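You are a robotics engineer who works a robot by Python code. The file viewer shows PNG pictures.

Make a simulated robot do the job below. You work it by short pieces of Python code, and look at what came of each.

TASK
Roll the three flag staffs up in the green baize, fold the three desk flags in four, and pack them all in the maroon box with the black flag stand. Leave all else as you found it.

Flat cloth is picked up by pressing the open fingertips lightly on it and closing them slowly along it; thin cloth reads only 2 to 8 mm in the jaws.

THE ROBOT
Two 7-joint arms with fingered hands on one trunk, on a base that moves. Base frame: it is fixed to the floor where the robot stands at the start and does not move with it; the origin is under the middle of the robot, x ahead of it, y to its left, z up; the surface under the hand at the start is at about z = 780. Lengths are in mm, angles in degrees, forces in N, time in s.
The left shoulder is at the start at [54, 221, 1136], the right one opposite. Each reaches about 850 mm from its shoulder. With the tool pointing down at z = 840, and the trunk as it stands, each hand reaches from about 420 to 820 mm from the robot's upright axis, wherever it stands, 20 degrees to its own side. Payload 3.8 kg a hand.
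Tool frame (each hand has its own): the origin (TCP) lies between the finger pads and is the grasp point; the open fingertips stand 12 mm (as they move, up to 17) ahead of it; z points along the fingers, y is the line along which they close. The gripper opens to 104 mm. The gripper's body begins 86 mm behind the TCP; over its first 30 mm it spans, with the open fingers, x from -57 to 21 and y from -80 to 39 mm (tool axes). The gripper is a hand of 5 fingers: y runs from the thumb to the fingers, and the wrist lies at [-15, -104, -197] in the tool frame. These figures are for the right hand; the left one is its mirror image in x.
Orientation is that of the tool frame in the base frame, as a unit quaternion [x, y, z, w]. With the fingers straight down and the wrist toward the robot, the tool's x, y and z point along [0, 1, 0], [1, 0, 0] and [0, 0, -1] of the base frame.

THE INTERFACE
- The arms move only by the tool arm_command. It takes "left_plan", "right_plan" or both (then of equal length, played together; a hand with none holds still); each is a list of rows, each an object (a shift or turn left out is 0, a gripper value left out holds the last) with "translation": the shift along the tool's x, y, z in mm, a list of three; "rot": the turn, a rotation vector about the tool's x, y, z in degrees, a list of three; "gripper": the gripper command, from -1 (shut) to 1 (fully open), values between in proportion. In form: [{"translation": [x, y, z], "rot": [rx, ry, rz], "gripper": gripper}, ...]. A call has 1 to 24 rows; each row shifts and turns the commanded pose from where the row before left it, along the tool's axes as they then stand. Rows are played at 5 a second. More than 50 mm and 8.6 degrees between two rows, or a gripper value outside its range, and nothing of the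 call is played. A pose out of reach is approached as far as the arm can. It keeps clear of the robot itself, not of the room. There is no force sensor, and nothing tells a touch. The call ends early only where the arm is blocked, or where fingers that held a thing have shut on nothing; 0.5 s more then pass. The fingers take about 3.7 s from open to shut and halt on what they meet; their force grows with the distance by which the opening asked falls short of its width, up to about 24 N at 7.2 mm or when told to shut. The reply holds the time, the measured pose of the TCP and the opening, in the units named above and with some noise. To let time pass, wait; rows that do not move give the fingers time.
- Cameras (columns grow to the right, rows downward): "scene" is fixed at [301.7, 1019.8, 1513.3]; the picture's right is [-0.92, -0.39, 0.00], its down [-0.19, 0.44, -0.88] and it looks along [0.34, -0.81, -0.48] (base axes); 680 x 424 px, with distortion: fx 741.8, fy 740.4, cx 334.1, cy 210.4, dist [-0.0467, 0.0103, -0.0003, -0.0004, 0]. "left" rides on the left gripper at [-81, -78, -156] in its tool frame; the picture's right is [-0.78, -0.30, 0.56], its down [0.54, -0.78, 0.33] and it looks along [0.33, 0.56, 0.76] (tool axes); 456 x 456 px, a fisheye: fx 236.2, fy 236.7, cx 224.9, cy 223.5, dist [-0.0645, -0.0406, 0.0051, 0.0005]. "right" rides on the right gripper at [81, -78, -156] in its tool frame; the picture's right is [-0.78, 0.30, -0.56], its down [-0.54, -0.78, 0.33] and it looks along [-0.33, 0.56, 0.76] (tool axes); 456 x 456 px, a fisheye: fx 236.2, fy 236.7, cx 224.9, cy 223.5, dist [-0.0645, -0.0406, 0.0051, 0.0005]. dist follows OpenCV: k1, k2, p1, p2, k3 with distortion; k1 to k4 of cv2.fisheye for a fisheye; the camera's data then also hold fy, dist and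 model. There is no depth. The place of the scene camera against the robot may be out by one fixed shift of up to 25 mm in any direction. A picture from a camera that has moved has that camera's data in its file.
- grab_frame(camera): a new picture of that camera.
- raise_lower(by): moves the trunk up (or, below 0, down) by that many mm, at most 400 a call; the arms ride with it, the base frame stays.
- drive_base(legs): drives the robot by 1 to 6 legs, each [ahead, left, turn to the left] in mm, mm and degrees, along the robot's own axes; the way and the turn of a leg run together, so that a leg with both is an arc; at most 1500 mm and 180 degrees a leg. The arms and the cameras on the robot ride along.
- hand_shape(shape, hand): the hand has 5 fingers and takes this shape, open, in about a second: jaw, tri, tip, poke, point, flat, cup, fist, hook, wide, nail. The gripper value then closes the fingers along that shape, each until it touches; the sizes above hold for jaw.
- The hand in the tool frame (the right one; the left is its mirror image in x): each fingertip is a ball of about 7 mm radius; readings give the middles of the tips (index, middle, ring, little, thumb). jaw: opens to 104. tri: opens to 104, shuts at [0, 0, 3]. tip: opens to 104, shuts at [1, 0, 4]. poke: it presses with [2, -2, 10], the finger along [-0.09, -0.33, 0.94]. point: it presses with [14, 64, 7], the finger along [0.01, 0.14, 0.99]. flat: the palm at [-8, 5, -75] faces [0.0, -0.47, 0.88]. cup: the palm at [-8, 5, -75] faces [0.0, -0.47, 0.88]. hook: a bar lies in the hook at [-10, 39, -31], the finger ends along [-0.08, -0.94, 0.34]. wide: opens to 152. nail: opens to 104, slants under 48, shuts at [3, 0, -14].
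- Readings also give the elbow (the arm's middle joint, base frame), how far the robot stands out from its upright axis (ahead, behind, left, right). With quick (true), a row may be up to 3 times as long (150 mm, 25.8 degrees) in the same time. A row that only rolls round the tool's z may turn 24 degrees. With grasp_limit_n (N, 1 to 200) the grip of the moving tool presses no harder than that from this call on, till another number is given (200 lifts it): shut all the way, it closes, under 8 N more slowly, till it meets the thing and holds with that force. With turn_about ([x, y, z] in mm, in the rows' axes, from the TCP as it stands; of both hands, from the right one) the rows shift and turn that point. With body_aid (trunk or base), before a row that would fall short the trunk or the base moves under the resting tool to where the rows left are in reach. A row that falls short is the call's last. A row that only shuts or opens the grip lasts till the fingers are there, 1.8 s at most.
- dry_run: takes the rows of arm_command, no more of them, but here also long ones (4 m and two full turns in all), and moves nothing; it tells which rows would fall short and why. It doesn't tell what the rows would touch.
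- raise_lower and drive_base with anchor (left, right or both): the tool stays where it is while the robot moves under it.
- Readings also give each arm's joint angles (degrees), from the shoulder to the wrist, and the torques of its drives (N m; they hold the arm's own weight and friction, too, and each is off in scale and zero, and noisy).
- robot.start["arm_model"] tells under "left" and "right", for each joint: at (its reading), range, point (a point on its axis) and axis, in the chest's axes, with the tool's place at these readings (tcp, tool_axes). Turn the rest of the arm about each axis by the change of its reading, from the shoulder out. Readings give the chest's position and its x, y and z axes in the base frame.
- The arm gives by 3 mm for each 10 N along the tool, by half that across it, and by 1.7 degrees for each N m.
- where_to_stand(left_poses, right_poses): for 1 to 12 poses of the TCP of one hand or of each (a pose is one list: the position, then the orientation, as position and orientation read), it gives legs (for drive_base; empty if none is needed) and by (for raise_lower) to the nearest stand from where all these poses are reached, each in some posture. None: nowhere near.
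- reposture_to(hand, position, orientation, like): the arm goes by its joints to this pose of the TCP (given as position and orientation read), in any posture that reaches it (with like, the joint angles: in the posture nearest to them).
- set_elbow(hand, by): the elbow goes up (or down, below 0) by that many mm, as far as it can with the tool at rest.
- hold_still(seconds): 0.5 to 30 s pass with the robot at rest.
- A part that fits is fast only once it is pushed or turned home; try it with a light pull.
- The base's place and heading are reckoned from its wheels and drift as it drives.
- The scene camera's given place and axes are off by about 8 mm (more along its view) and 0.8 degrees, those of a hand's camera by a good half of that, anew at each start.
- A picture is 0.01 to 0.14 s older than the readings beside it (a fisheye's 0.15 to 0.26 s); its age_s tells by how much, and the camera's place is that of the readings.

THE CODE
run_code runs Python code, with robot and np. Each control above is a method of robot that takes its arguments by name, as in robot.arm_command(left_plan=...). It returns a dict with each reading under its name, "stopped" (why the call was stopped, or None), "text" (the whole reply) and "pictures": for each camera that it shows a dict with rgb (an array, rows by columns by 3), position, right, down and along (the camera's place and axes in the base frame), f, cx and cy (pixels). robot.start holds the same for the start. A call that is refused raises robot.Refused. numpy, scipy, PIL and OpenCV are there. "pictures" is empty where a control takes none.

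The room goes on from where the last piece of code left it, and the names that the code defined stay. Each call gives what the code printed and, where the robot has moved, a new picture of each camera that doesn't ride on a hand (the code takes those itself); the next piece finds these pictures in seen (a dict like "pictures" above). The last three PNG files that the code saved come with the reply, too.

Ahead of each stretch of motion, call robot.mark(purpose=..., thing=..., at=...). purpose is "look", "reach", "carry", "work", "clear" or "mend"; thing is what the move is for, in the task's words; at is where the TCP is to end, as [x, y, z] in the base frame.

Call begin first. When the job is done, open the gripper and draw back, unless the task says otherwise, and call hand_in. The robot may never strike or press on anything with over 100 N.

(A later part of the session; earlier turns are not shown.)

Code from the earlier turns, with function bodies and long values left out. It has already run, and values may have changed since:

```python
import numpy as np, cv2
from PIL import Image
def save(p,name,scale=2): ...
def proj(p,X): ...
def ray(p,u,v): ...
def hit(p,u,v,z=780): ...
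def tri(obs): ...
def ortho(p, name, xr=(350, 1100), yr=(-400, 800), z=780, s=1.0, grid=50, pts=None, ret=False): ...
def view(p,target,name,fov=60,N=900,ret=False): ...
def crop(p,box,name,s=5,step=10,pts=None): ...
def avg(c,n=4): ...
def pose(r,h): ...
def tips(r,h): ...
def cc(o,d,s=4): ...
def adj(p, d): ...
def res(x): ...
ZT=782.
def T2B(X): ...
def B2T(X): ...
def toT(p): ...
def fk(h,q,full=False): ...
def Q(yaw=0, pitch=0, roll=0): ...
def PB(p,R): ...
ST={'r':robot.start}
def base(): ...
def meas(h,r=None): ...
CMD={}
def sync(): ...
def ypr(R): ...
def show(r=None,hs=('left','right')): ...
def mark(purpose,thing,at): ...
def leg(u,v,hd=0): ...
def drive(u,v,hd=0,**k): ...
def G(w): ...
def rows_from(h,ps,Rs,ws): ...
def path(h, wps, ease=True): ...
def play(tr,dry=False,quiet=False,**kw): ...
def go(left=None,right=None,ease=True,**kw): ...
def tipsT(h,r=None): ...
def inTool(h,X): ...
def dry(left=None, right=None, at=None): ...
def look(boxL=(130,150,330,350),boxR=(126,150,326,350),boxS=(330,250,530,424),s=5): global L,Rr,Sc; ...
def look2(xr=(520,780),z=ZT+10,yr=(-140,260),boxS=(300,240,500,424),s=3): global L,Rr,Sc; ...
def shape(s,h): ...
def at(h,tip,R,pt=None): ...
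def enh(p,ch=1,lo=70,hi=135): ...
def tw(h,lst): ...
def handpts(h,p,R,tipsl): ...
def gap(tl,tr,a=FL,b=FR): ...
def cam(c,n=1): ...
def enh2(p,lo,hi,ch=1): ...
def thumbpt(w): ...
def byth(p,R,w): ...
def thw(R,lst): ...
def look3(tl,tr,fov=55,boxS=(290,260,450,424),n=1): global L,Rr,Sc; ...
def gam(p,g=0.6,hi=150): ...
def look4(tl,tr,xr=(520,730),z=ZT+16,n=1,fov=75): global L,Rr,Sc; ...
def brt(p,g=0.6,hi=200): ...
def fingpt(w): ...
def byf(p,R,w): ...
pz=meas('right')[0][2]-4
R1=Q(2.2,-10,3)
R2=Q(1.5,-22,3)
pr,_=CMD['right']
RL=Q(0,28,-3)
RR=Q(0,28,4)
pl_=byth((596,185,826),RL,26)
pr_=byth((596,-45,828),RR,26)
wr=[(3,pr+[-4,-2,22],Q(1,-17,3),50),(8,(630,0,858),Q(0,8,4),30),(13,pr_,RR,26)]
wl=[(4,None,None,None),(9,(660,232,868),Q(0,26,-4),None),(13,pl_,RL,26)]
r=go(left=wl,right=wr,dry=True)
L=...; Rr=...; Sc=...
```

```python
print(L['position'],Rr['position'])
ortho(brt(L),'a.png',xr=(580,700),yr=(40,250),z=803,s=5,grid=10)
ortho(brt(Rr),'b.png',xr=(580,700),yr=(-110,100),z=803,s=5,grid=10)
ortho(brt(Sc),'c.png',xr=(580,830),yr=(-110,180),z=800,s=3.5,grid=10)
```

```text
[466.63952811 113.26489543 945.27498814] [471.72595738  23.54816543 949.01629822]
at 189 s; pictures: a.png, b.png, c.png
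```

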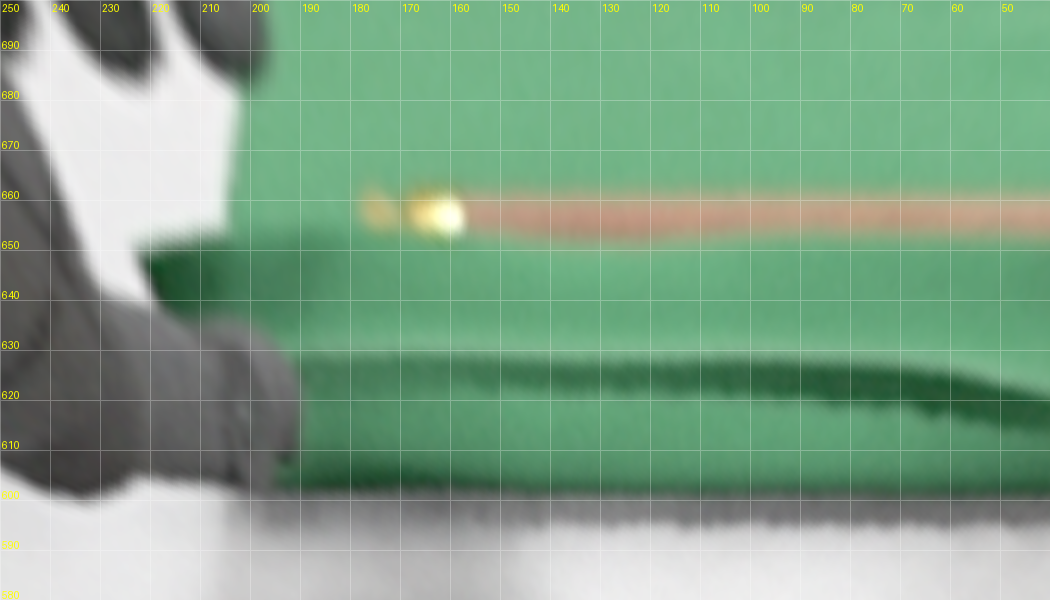

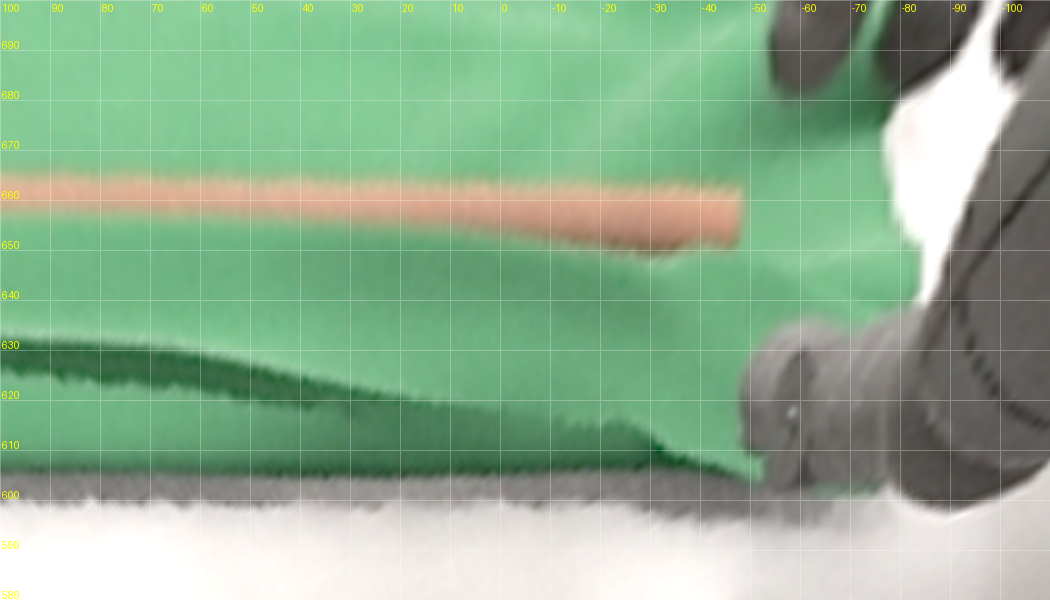

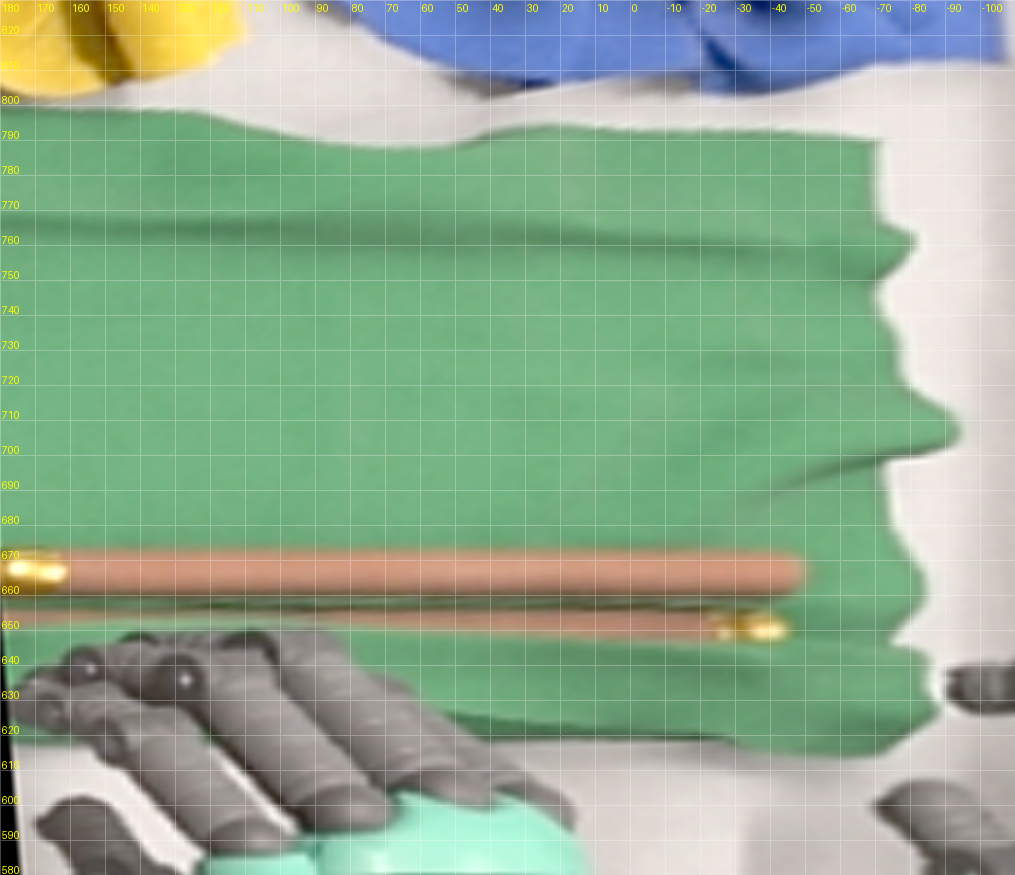

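```python
RL=Q(0,27,-6);RR=Q(0,27,7)
wl=thw(RL,[(3,(603,188,807),26),(5,(613,188,802),22),(9,(615,188,804),0),(11,(615,188,804),0)])
wr=thw(RR,[(3,(603,-9,804),26),(5,(613,-9,799.5),22),(9,(614,-9,803.5),0),(11,(614,-9,803.5),0)])
g=gap(path('left',wl),path('right',wr),np.array(ST['r']['left_fingertips']),np.array(ST['r']['right_fingertips']));print(g)
if g.min()>5:
    mark('work','green baize',wl[-1][1])
    go(left=wl,right=wr,grasp_limit_n=12)
    wl=thw(RL,[(2,(618,188,815),0),(5,(643,188,826),0)])
    wr=thw(RR,[(2,(617,-9,816),0),(5,(643,-9,828),0)])
    go(left=wl,right=wr)
    L=cam('left',1);Rr=cam('right',1);Sc=cam('scene',1)
    view(brt(L),(645,150,805),'a.png',fov=60,N=900);view(brt(Rr),(645,15,805),'b.png',fov=60,N=900)
    crop(Sc,(230,250,450,424),'c.png',s=4,step=0)
```

```text
[27. 21. 17. 17. 17. 17. 17. 17. 17. 17. 17.]
t 191.6 stopped None base [104.1  62.5   0.3] chest [ 122.   59. 1142.] bow 8.3
left [621.2 188.7 810.8] [-0.1 27.1 -6.2] err [-0.7  0.5  0.5] w 0.0 q [47, 56, -72, 124, -12, -59, 89] elb [282. 508. 996.]
   tips [[-6.4, 3.8, 3.5], [10.2, 1.4, 3.1], [27.7, 0.0, -0.3], [43.0, 2.3, -12.2], [0.0, -3.2, 1.1]] tq [9.42, 3.91, 6.79, 4.26, -0.91, 0.03, -0.22]
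right [620.5  -9.  809.7] [-0.2 27.1  7.1] err [-0.4  0.3 -0.1] w 0.0 q [32, 40, -57, 120, -16, -63, 75] elb [ 271. -331.  922.]
   tips [[7.2, 3.1, 4.3], [-12.0, 0.7, 4.9], [-26.3, 0.3, 0.3], [-43.0, 1.7, -12.0], [-0.5, -6.9, 3.5]] tq [8.92, 2.14, 5.4, 4.96, -0.85, 0.44, -0.09]
t 193.2 stopped None base [104.1  62.5   0.3] chest [ 122.   59. 1142.] bow 8.3
left [649.1 187.9 833.4] [-0.1 27.1 -6.2] err [-0.8 -0.3  1.1] w 0.0 q [52, 55, -72, 121, -6, -59, 86] elb [ 298.  503. 1003.]
   tips [[-7.1, 4.5, 5.3], [12.0, 1.8, 3.4], [28.4, 4.1, -0.3], [43.5, 5.3, -12.0], [0.1, -5.2, 2.6]] tq [9.66, 3.86, 7.25, 3.59, -1.0, 0.19, -0.14]
right [649.8  -9.1 834.8] [ 0.  27.1  7. ] err [-0.1  0.2  0.5] w 0.0 q [37, 39, -56, 118, -10, -64, 72] elb [ 293. -325.  930.]
   tips [[6.0, 4.2, 4.8], [-10.9, 2.6, 4.5], [-27.5, 3.1, -0.2], [-43.1, 6.1, -11.8], [-0.2, -5.2, 3.7]] tq [9.51, 2.27, 5.92, 4.91, -0.95, 0.53, -0.05]
at 194 s; pictures: scene, a.png, b.png, c.png
```

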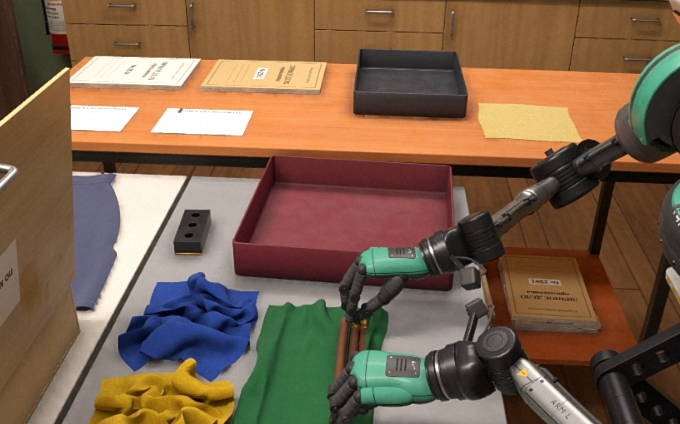

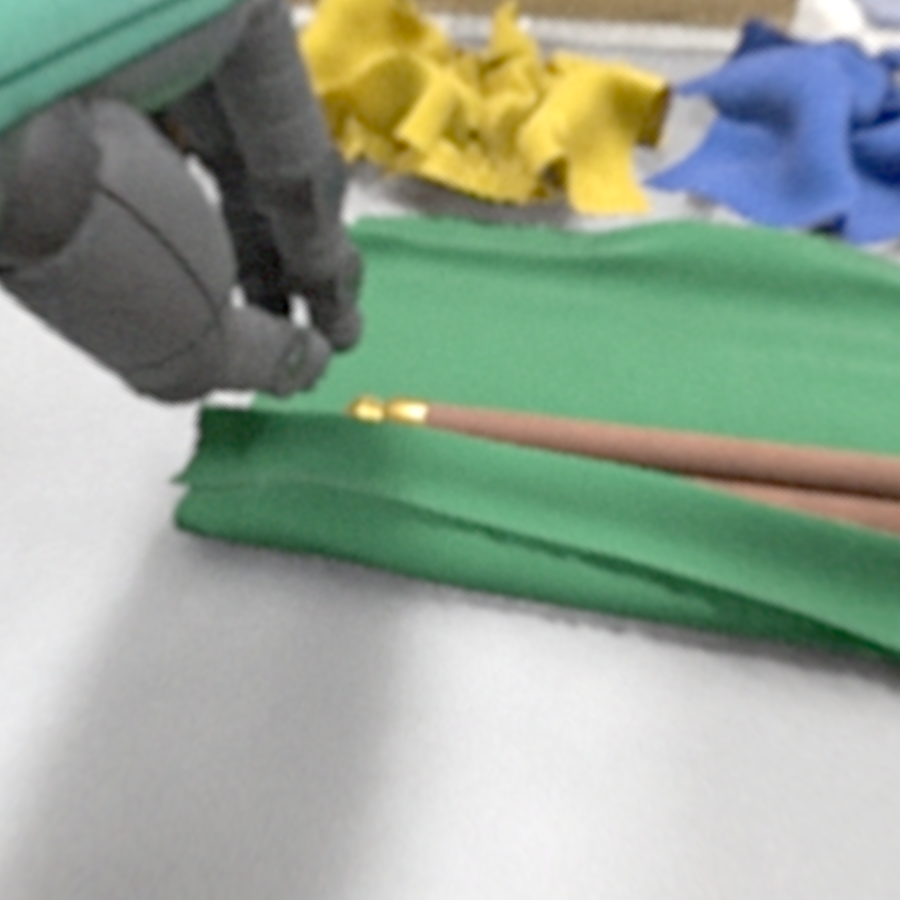

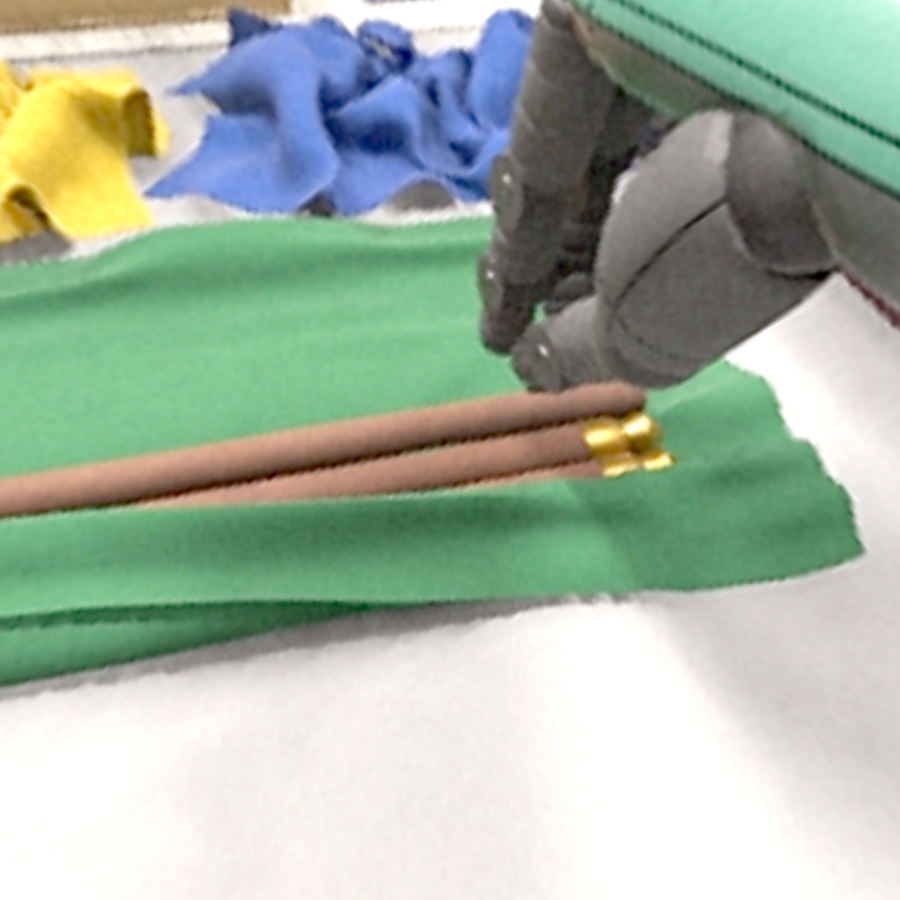

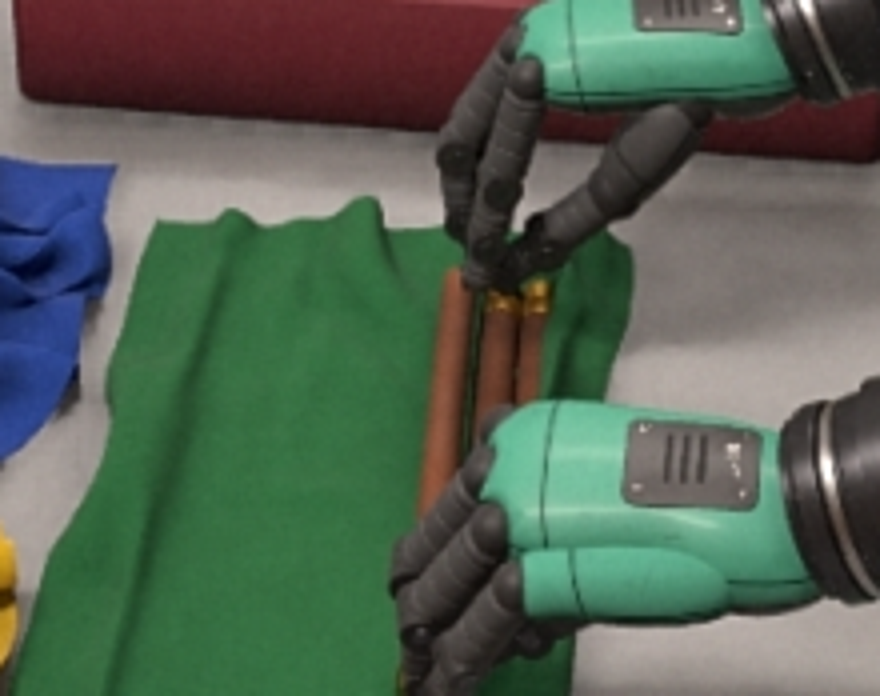

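```python
def fw(R,lst): return [(k,byf(p,R,w),R,w) for k,p,w in lst]
RL=Q(0,-6,-3);RR=Q(0,-6,4)
wl=[(3,(645,197,838),Q(0,14,-5),14)]+fw(RL,[(7,(646,204,820),24),(10,(644,204,794.5),24),(14,(603,204,790),24),(18,(563,204,789.3),24),(20,(566,204,804),24)])
wr=[(3,(630,-35,840),Q(0,14,6),14)]+fw(RR,[(7,(612,-64,820),24),(10,(610,-64,795.5),24),(14,(588,-64,792.5),24),(18,(562,-64,792),24),(20,(565,-64,806),24)])
mark('mend','green baize',wl[-2][1])
r=go(left=wl,right=wr,dry=True)
if 'every row is in reach' in r['text']:
    go(left=wl,right=wr)
    L=cam('left',3);Rr=cam('right',3);Sc=cam('scene',2)
    ortho(brt(L,.8),'a.png',xr=(500,720),yr=(20,260),z=ZT+4,s=4,grid=10)
    ortho(brt(Rr,.8),'b.png',xr=(500,720),yr=(-120,120),z=ZT+4,s=4,grid=10)
    crop(Sc,(260,250,480,424),'c.png',s=4,step=0)
```

```text
every row is in reach
left fingertips at the last pose, as now bent (base frame): [[455.0, 366.0, 806.0], [447.0, 383.0, 806.0], [444.0, 400.0, 809.0], [441.0, 415.0, 820.0], [445.0, 370.0, 809.0]]
right fingertips at the last pose, as now bent (base frame): [[538.0, 126.0, 808.0], [543.0, 109.0, 807.0], [548.0, 93.0, 810.0], [558.0, 79.0, 820.0], [532.0, 116.0, 810.0]]
t 198.2 stopped None base [104.1  62.5   0.3] chest [ 122.   59. 1142.] bow 8.3
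left [546.  204.6 810.4] [-0.  -5.8 -3. ] err [-1.   0.4  0.6] w 24.6 q [58, 59, -70, 128, 37, -75, 70] elb [ 300.  516. 1031.]
   tips [[-5.2, 18.4, 3.9], [11.0, 19.3, 3.7], [27.8, 18.4, 0.4], [43.3, 21.3, -11.4], [1.6, -19.7, 3.3]] tq [9.7, 2.93, 7.02, 2.9, -0.55, 0.24, -0.23]
right [545.9 -64.3 811.5] [ 0.  -6.1  4. ] err [-0.1 -0.  -0.3] w 23.3 q [39, 48, -49, 127, 30, -84, 61] elb [ 285. -364.  963.]
   tips [[5.9, 19.1, 4.6], [-10.5, 18.4, 3.6], [-26.8, 20.3, -0.5], [-42.5, 21.8, -11.3], [0.0, -20.1, 3.4]] tq [9.44, 3.27, 6.2, 3.86, -0.4, 0.35, -0.08]
at 198 s; pictures: scene, a.png, b.png, c.png
```

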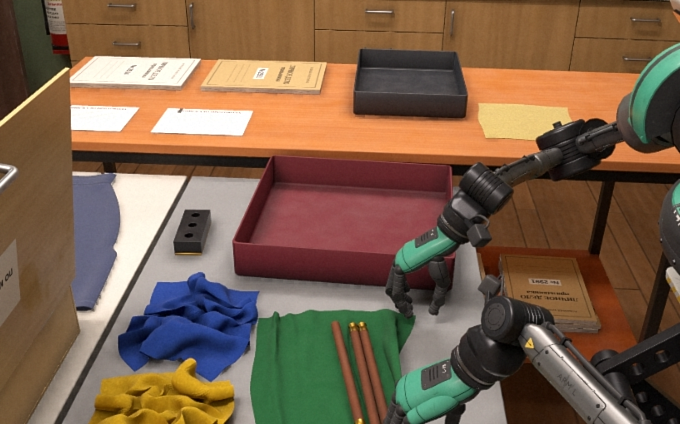

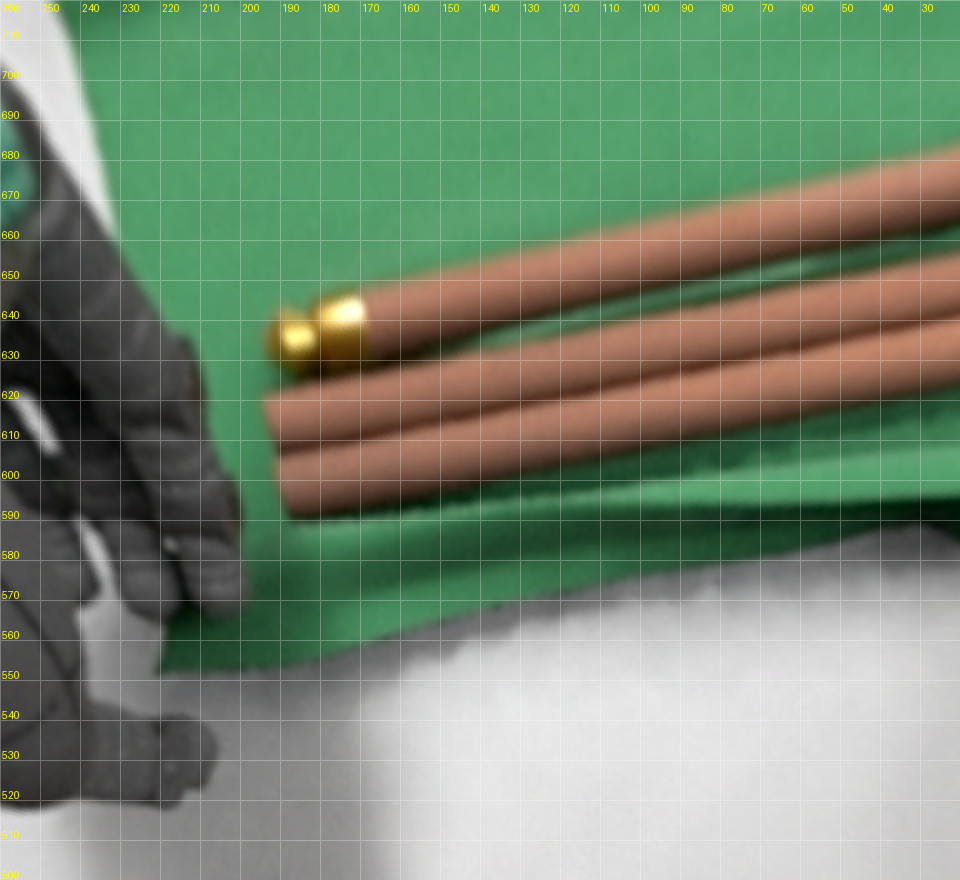

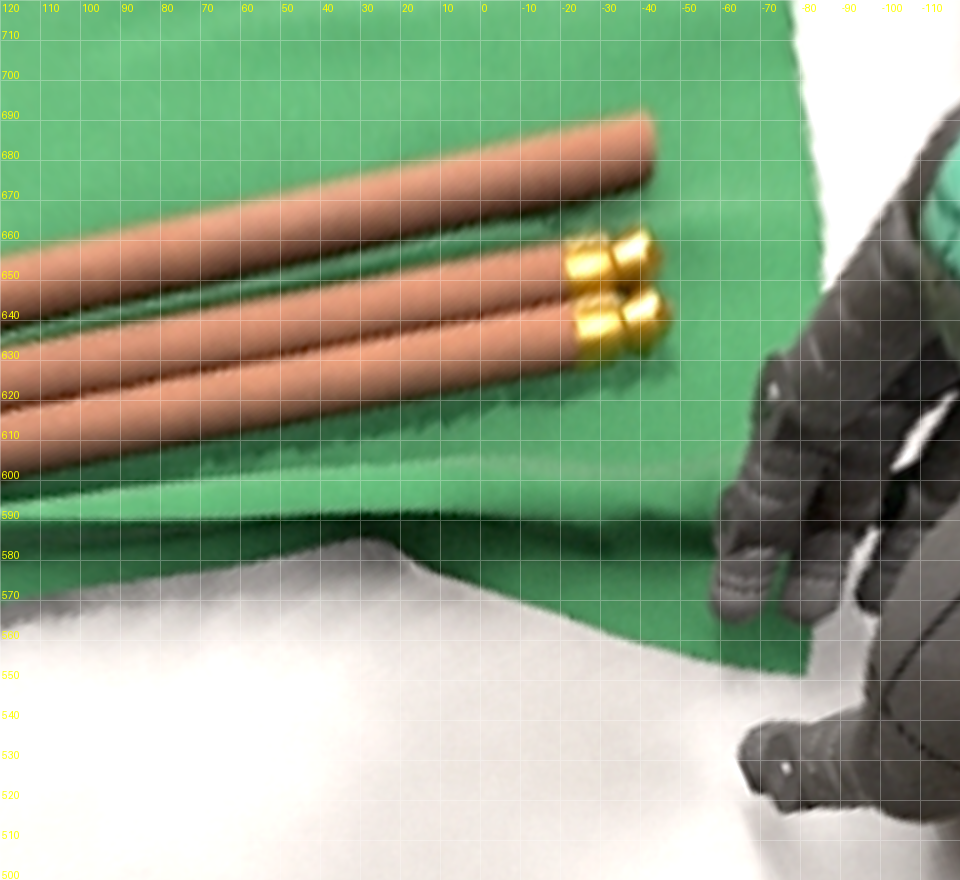

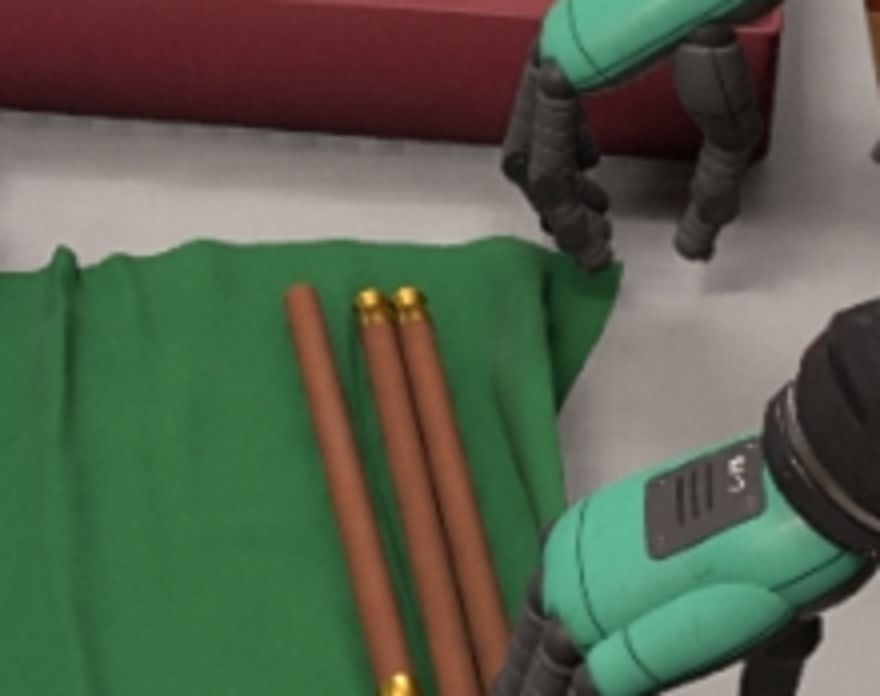

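```python
view(brt(L,.8),(580,175,790),'a.png',fov=45,N=900);view(brt(Rr,.8),(580,-30,790),'b.png',fov=45,N=900)
a=ortho(brt(L,.8),None,xr=(520,840),yr=(-140,290),z=ZT+4,s=2,ret=True);b=ortho(brt(Rr,.8),None,xr=(520,840),yr=(-140,290),z=ZT+4,s=2,ret=True)
ortho(brt(L,.8),'c.png',xr=(520,840),yr=(-140,290),z=ZT+4,s=2,grid=20);a=np.array(Image.open('c.png'))
ortho(brt(Rr,.8),'c.png',xr=(520,840),yr=(-140,290),z=ZT+4,s=2,grid=20);b=np.array(Image.open('c.png'))
Image.fromarray(np.vstack([a,b])).save('c.png')
print(L['position'],Rr['position'])
```

```text
[484.74517591 132.4317831  980.49263749] [489.46493874   4.81260398 980.88800808]
at 198 s; pictures: a.png, b.png, c.png
```

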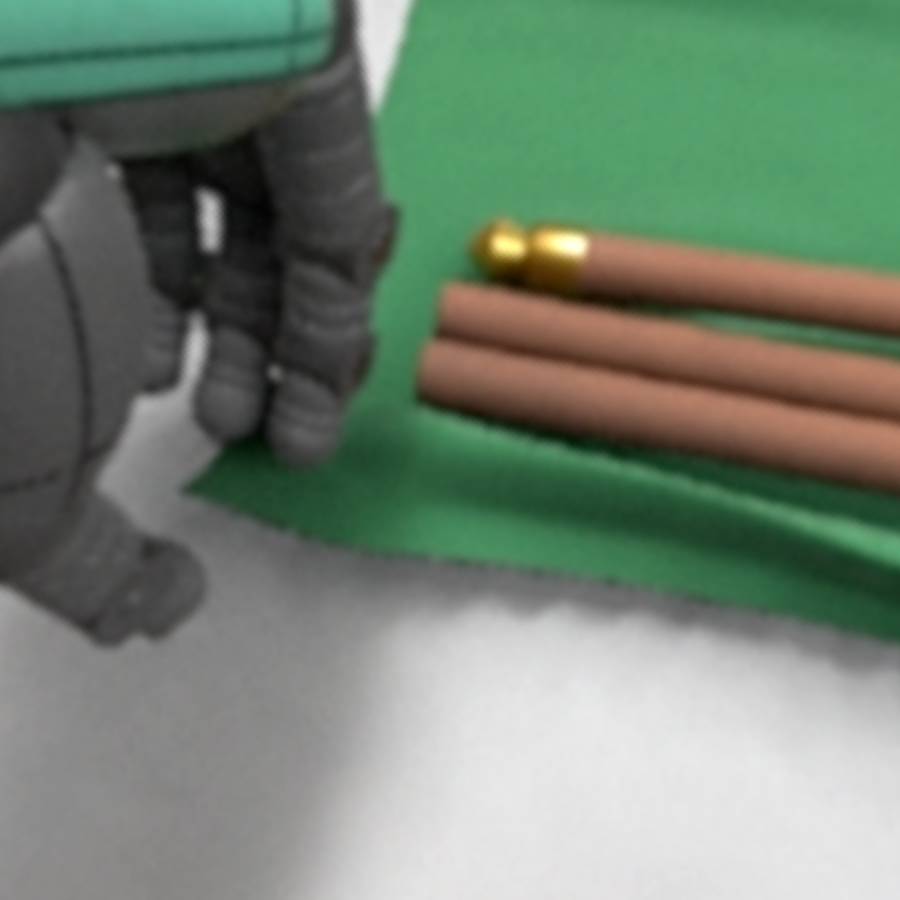

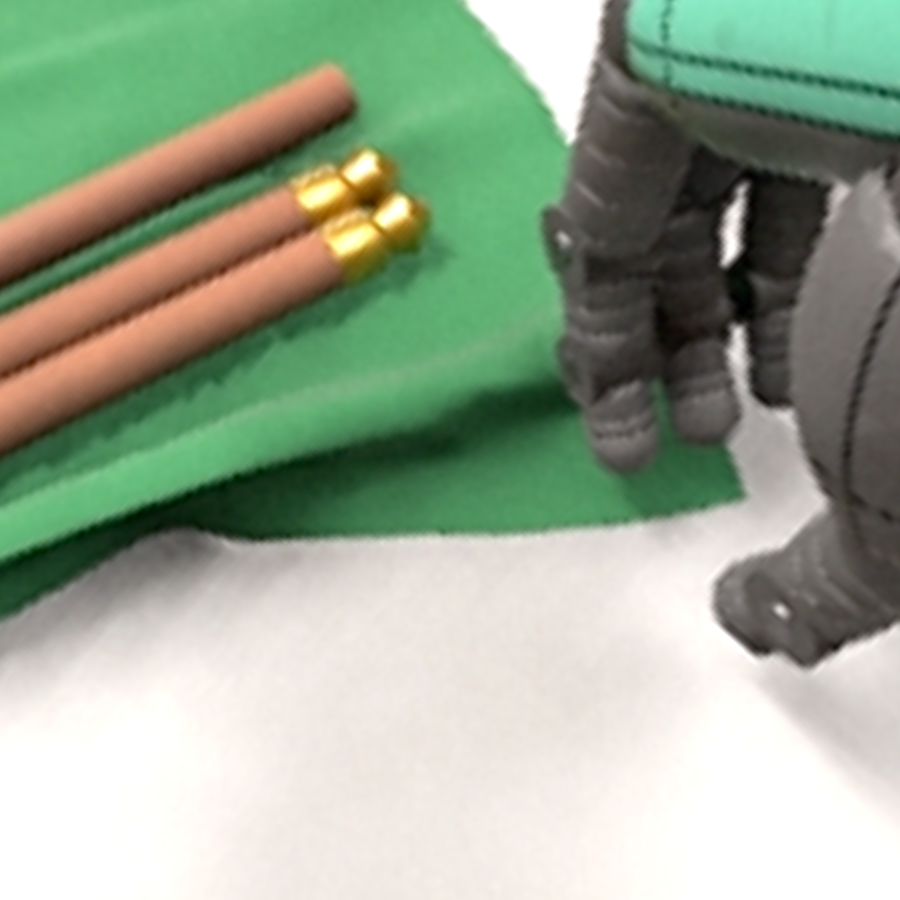

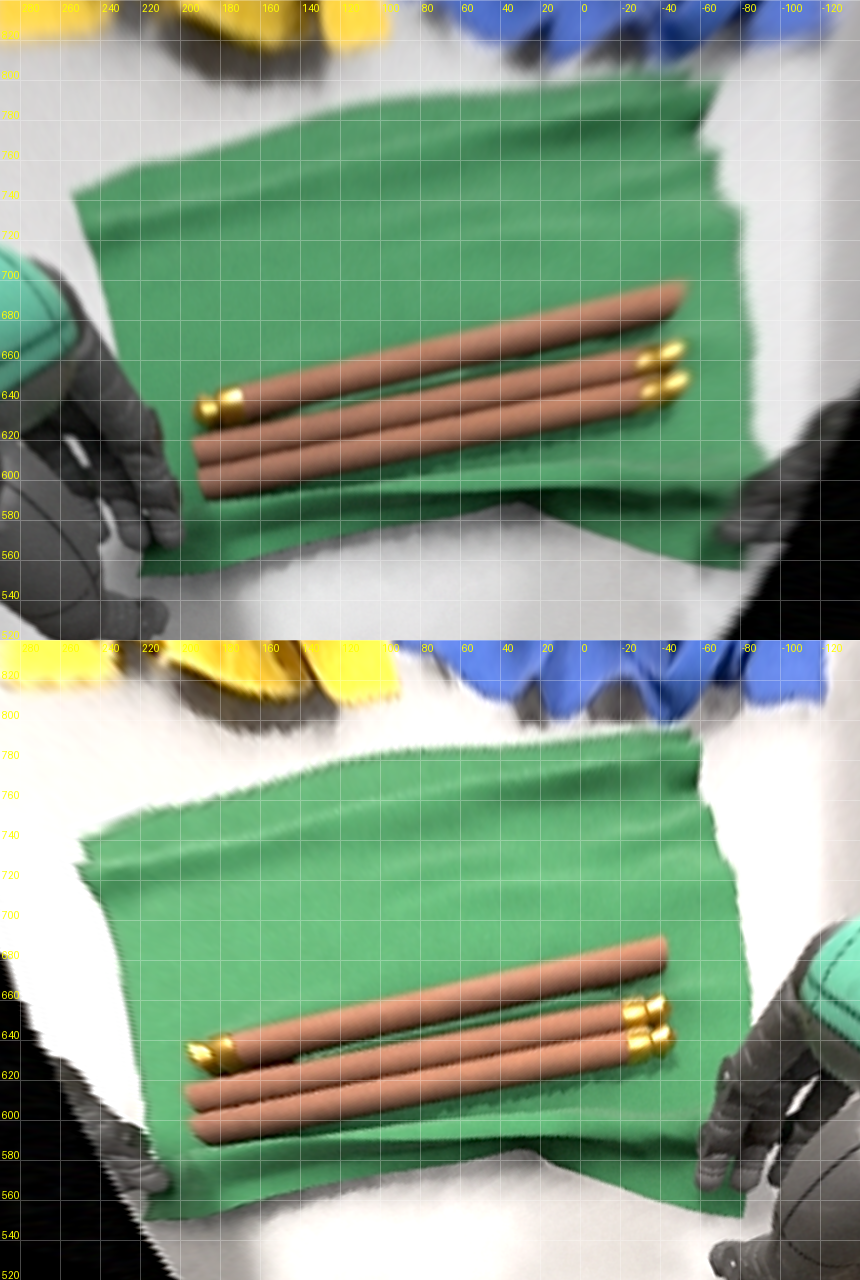

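```python
def ud(yaw): return np.array([np.cos(np.radians(yaw)),np.sin(np.radians(yaw)),0])
F=np.array([602,212,787.5]);Ra=Q(9,-3,-3);Rb=Q(9,1.5,-3)
wl=[(3,byf(F+[0,0,14],Ra,24),Ra,24),(6,byf(F,Ra,24),Ra,24)]
for i in range(1,10):
    w=24+48*i/9;R=Q(9,-3+4.5*min(1,i/6),-3);wl.append((6+i,byf(F,R,w),R,w))
wl+=[(16,None,None,None),(18,byf(F+[0,0,16],Rb,72),Rb,72)]
# right: standard pinch, thumb at the edge, fingers stay
Rr_=Q(5,3.5,5);Fr=np.array([600,-62,789.5])
wr=[(3,byf(Fr+[0,0,15],Rr_,28),Rr_,28),(6,byf(Fr+[0,0,3],Rr_,28),Rr_,28),(7,byf(Fr+[0,0,1],Rr_,28),Rr_,28)]
for i in range(1,8):
    w=28-28*i/7;wr.append((7+i,byf(Fr+[-4*i/7,0,1-1*i/7],Rr_,w),Rr_,w))
wr+=[(18,None,None,0)]
print(wr[2][1],wr[-2][1])
mark('mend','green baize',wr[-2][1])
go(left=wl,right=wr,ease=False,grasp_limit_n=12)
L=cam('left',2);Rr=cam('right',1);Sc=cam('scene',1)
ortho(brt(L,.8),'a.png',xr=(480,700),yr=(20,260),z=ZT+4,s=4,grid=10)
view(brt(Rr,.8),(590,-30,790),'b.png',fov=55,N=900)
crop(Sc,(260,250,480,424),'c.png',s=4,step=0)
```

```text
[578.42040623 -64.22042674 792.96593546] [588.34111855 -63.00252222 792.82061501]
t 202.3 stopped None base [104.1  62.5   0.3] chest [ 121.   59. 1143.] bow 8.2
left [558.1 205.1 807.2] [ 8.8  1.4 -3.3] err [-0.8 -0.3  1. ] w 68.4 q [56, 57, -72, 129, 23, -79, 82] elb [ 301.  509. 1019.]
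   tips [[-5.4, 41.7, 4.1], [10.8, 42.4, 3.8], [28.0, 43.7, 0.3], [41.9, 45.0, -12.6], [0.9, -42.8, 2.5]] tq [9.61, 2.93, 7.08, 3.32, -0.67, 0.01, -0.28]
right [588.3 -62.9 794.6] [5.  3.7 5.3] err [-0.   0.1  1.8] w 7.4 q [37, 49, -51, 122, 22, -68, 58] elb [ 277. -368.  963.]
   tips [[4.9, 9.7, 3.3], [-10.6, 8.1, 2.0], [-26.9, 5.2, -0.4], [-42.3, 8.5, -11.6], [0.0, -3.2, -0.7]] tq [8.11, 3.72, 5.2, 2.97, -0.25, 0.2, -0.13]
at 202 s; pictures: scene, a.png, b.png, c.png
```

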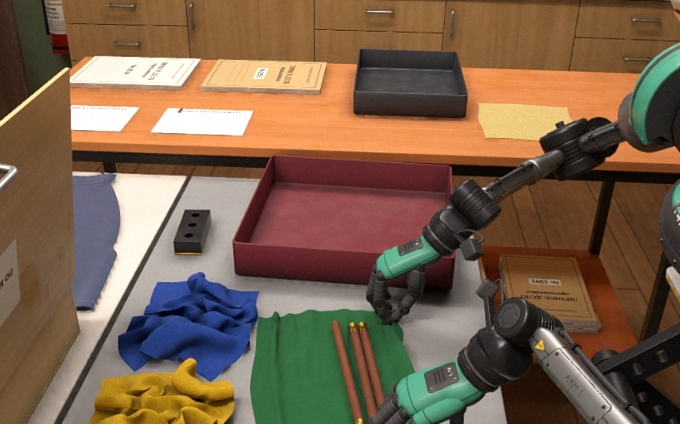

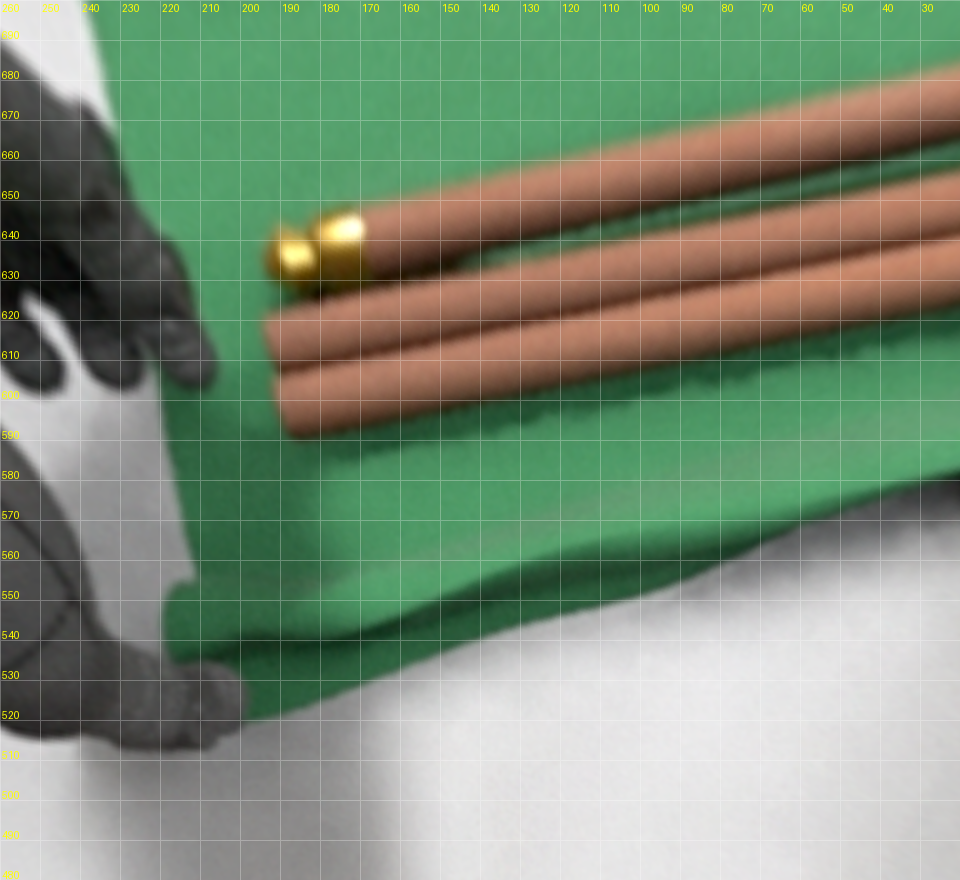

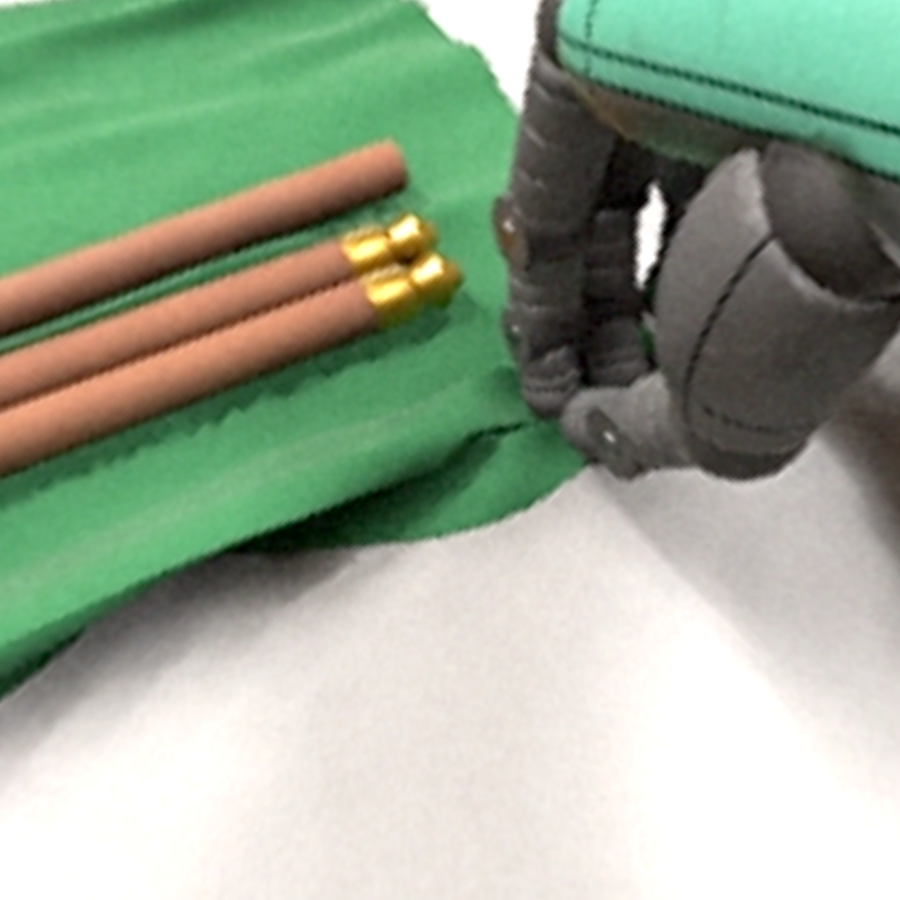

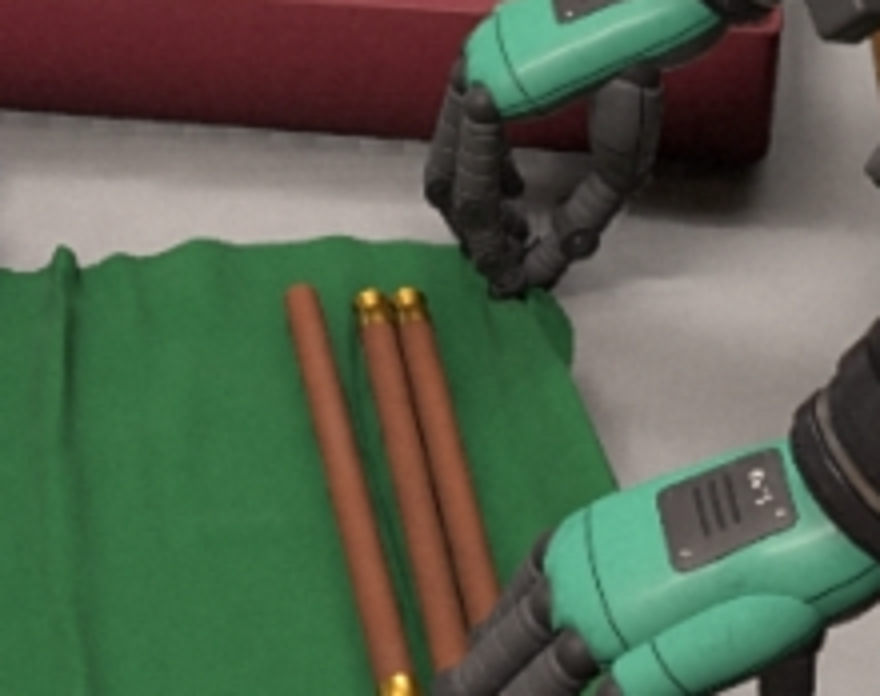

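```python
Rl_=Q(9,6.5,-3);Fl=np.array([559,199,789.0])
wl=[(4,byf(Fl+[8,2,20],Rl_,48),Rl_,48),(8,byf(Fl+[0,0,14],Rl_,25),Rl_,25),(11,byf(Fl+[0,0,1.5],Rl_,24),Rl_,24)]
for i in range(1,7):
    w=24-24*i/6;wl.append((11+i,byf(Fl+[-7*i/6,-1*i/6,1.5-2.5*i/6],Rl_,w),Rl_,w))
wl+=[(20,None,None,0)]
print(wl[2][1],wl[-2][1])
mark('mend','green baize',wl[-2][1])
go(left=wl,ease=False)
pl,_=CMD['left'];pr,_=CMD['right']
go(left=[(4,pl+[2,0,26],None,None)],right=[(4,pr+[0,0,26],None,None)])
L=cam('left',1);Rr=cam('right',1);Sc=cam('scene',1)
view(brt(L,.8),(570,150,800),'a.png',fov=65,N=900)
view(brt(Rr,.8),(600,-10,800),'b.png',fov=65,N=900)
crop(Sc,(260,250,480,424),'c.png',s=4,step=0)
```

```text
[539.40847796 196.0983634  792.06293609] [544.18455001 196.96350998 790.92137466]
t 207.5 stopped None base [104.1  62.5   0.3] chest [ 122.   59. 1142.] bow 8.3
left [543.  196.6 792.3] [ 8.7  6.6 -2.9] err [-1.1 -0.3  1.4] w 5.6 q [54, 56, -77, 132, 12, -80, 88] elb [ 297.  508. 1009.]
   tips [[-6.5, 9.0, 3.7], [10.6, 8.1, 2.5], [28.1, 3.2, 1.0], [42.6, 7.5, -11.7], [-1.4, -4.7, 1.2]] tq [7.9, 3.93, 5.57, 3.84, -0.57, -0.05, -0.22]
t 208.8 stopped None base [104.1  62.5   0.3] chest [ 122.   59. 1142.] bow 8.3
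left [545.6 196.6 817.2] [ 8.7  6.5 -2.9] err [-0.6 -0.4  0.3] w 4.7 q [55, 57, -74, 134, 16, -82, 86] elb [ 299.  509. 1015.]
   tips [[-6.9, 9.3, 4.4], [10.7, 7.1, 2.1], [28.1, 3.2, 1.0], [43.3, 5.6, -12.2], [-0.1, -2.4, -1.4]] tq [8.88, 3.37, 6.45, 3.62, -0.86, -0.01, -0.2]
right [588.  -62.9 819.2] [4.9 3.6 5.2] err [-0.3  0.1  0.4] w 7.2 q [39, 50, -49, 124, 25, -72, 57] elb [ 283. -370.  967.]
   tips [[4.9, 9.7, 3.3], [-10.6, 8.1, 2.0], [-26.9, 5.2, -0.4], [-42.6, 6.5, -12.6], [0.0, -3.2, -0.7]] tq [9.73, 3.2, 6.48, 3.36, -0.46, 0.63, -0.13]
at 209 s; pictures: scene, a.png, b.png, c.png
```

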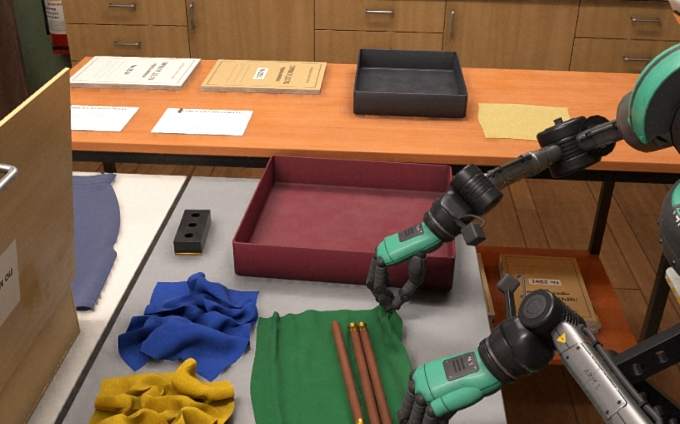

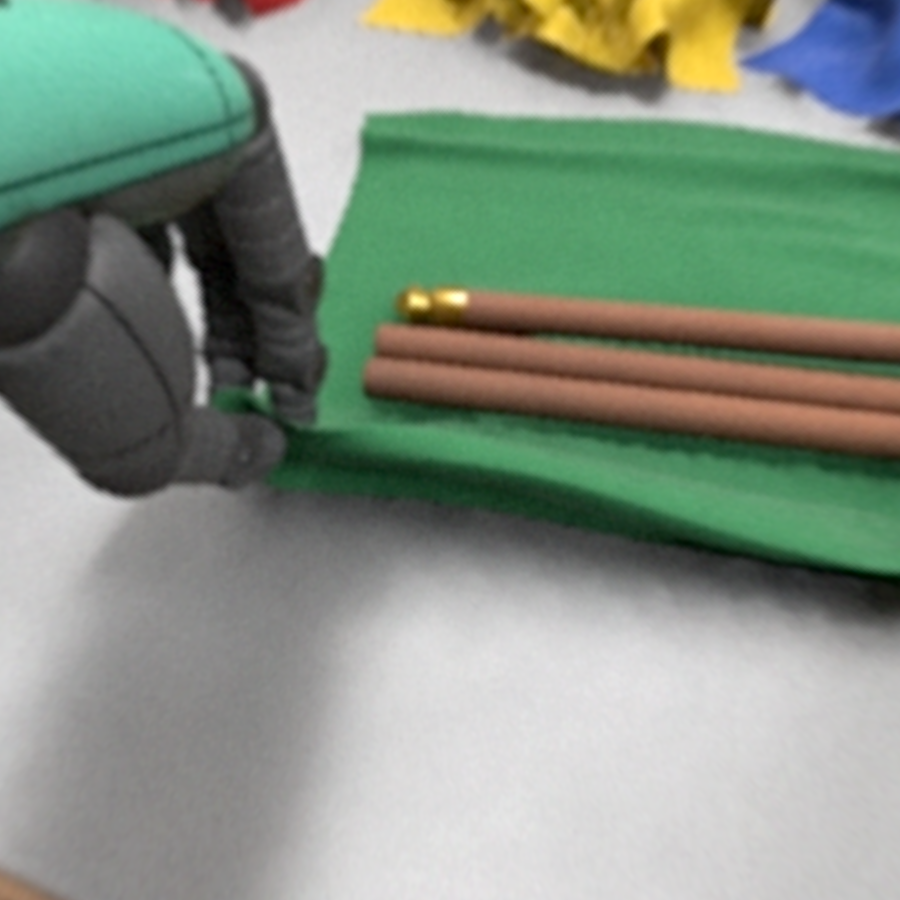

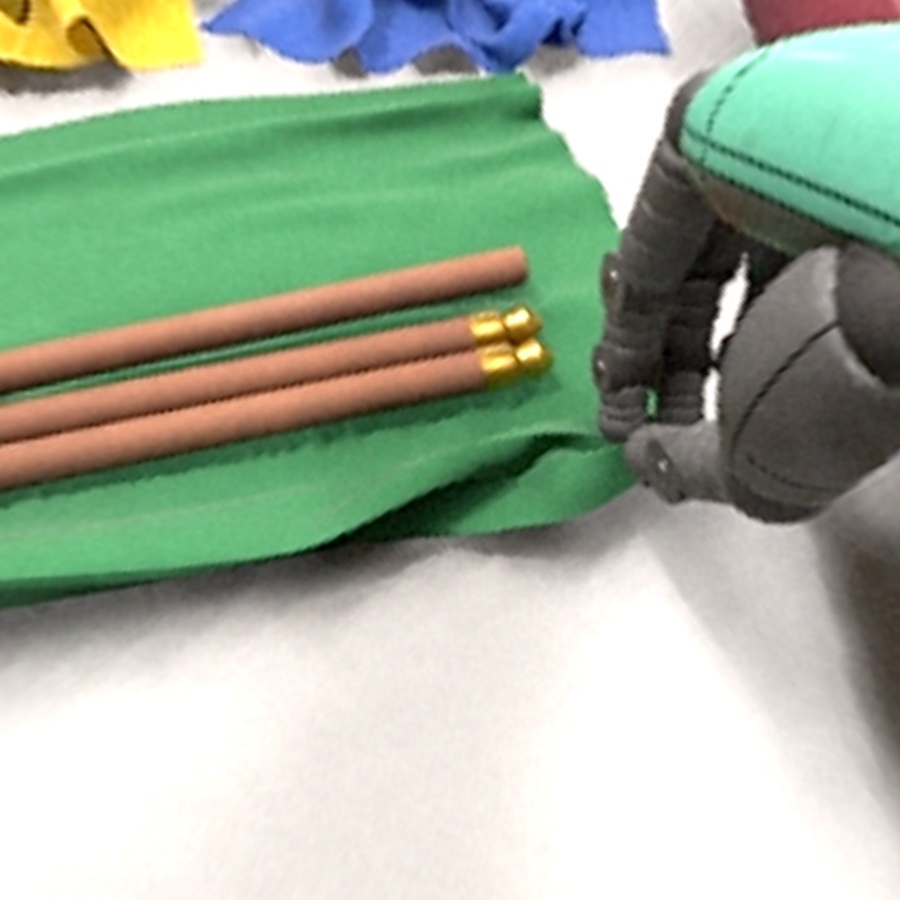

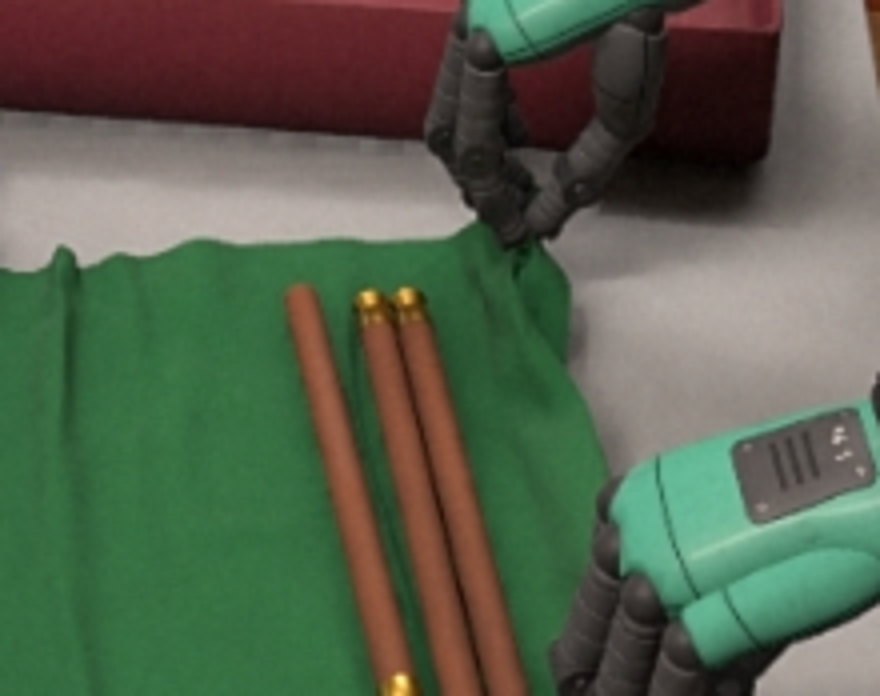

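```python
Rl_=Q(10,10,-3);Rr_=Q(9,10,4)
wl=[(4,(573,203,838),None,None),(7,(608,209,833),Rl_,None),(10,(632,213,813),None,None)]
wr=[(4,(615,-60,840),Q(7,6,5),None),(7,(650,-55,835),Rr_,None),(10,(675,-51,815),None,None)]
mark('work','green baize',(632,213,813))
go(left=wl,right=wr)
L=cam('left',1);Rr=cam('right',1);Sc=cam('scene',1)
view(brt(L,.8),(625,150,800),'a.png',fov=65,N=900)
view(brt(Rr,.8),(655,0,800),'b.png',fov=65,N=900)
crop(Sc,(260,250,480,424),'c.png',s=4,step=0)
```

```text
t 211.3 stopped None base [104.1  62.5   0.3] chest [ 122.   59. 1142.] bow 8.3
left [631.2 212.9 813.3] [10.   9.9 -3.1] err [-0.8 -0.1  0.3] w 4.7 q [59, 52, -72, 119, 17, -74, 81] elb [ 321.  494. 1014.]
   tips [[-6.9, 9.3, 4.4], [10.7, 7.1, 2.1], [28.1, 3.2, 1.0], [43.3, 5.6, -12.2], [-0.1, -2.4, -1.4]] tq [10.67, 2.71, 7.22, 3.16, -0.97, 0.11, -0.18]
right [674.6 -51.1 814.9] [9.  9.9 4.1] err [-0.4 -0.1 -0.1] w 7.2 q [46, 42, -52, 108, 24, -61, 48] elb [ 318. -338.  960.]
   tips [[4.9, 9.7, 3.3], [-10.6, 8.1, 2.0], [-26.9, 5.2, -0.4], [-42.6, 6.5, -12.6], [0.6, -1.8, -0.2]] tq [11.5, 3.15, 7.16, 4.13, -0.6, 0.74, -0.06]
at 212 s; pictures: scene, a.png, b.png, c.png
```

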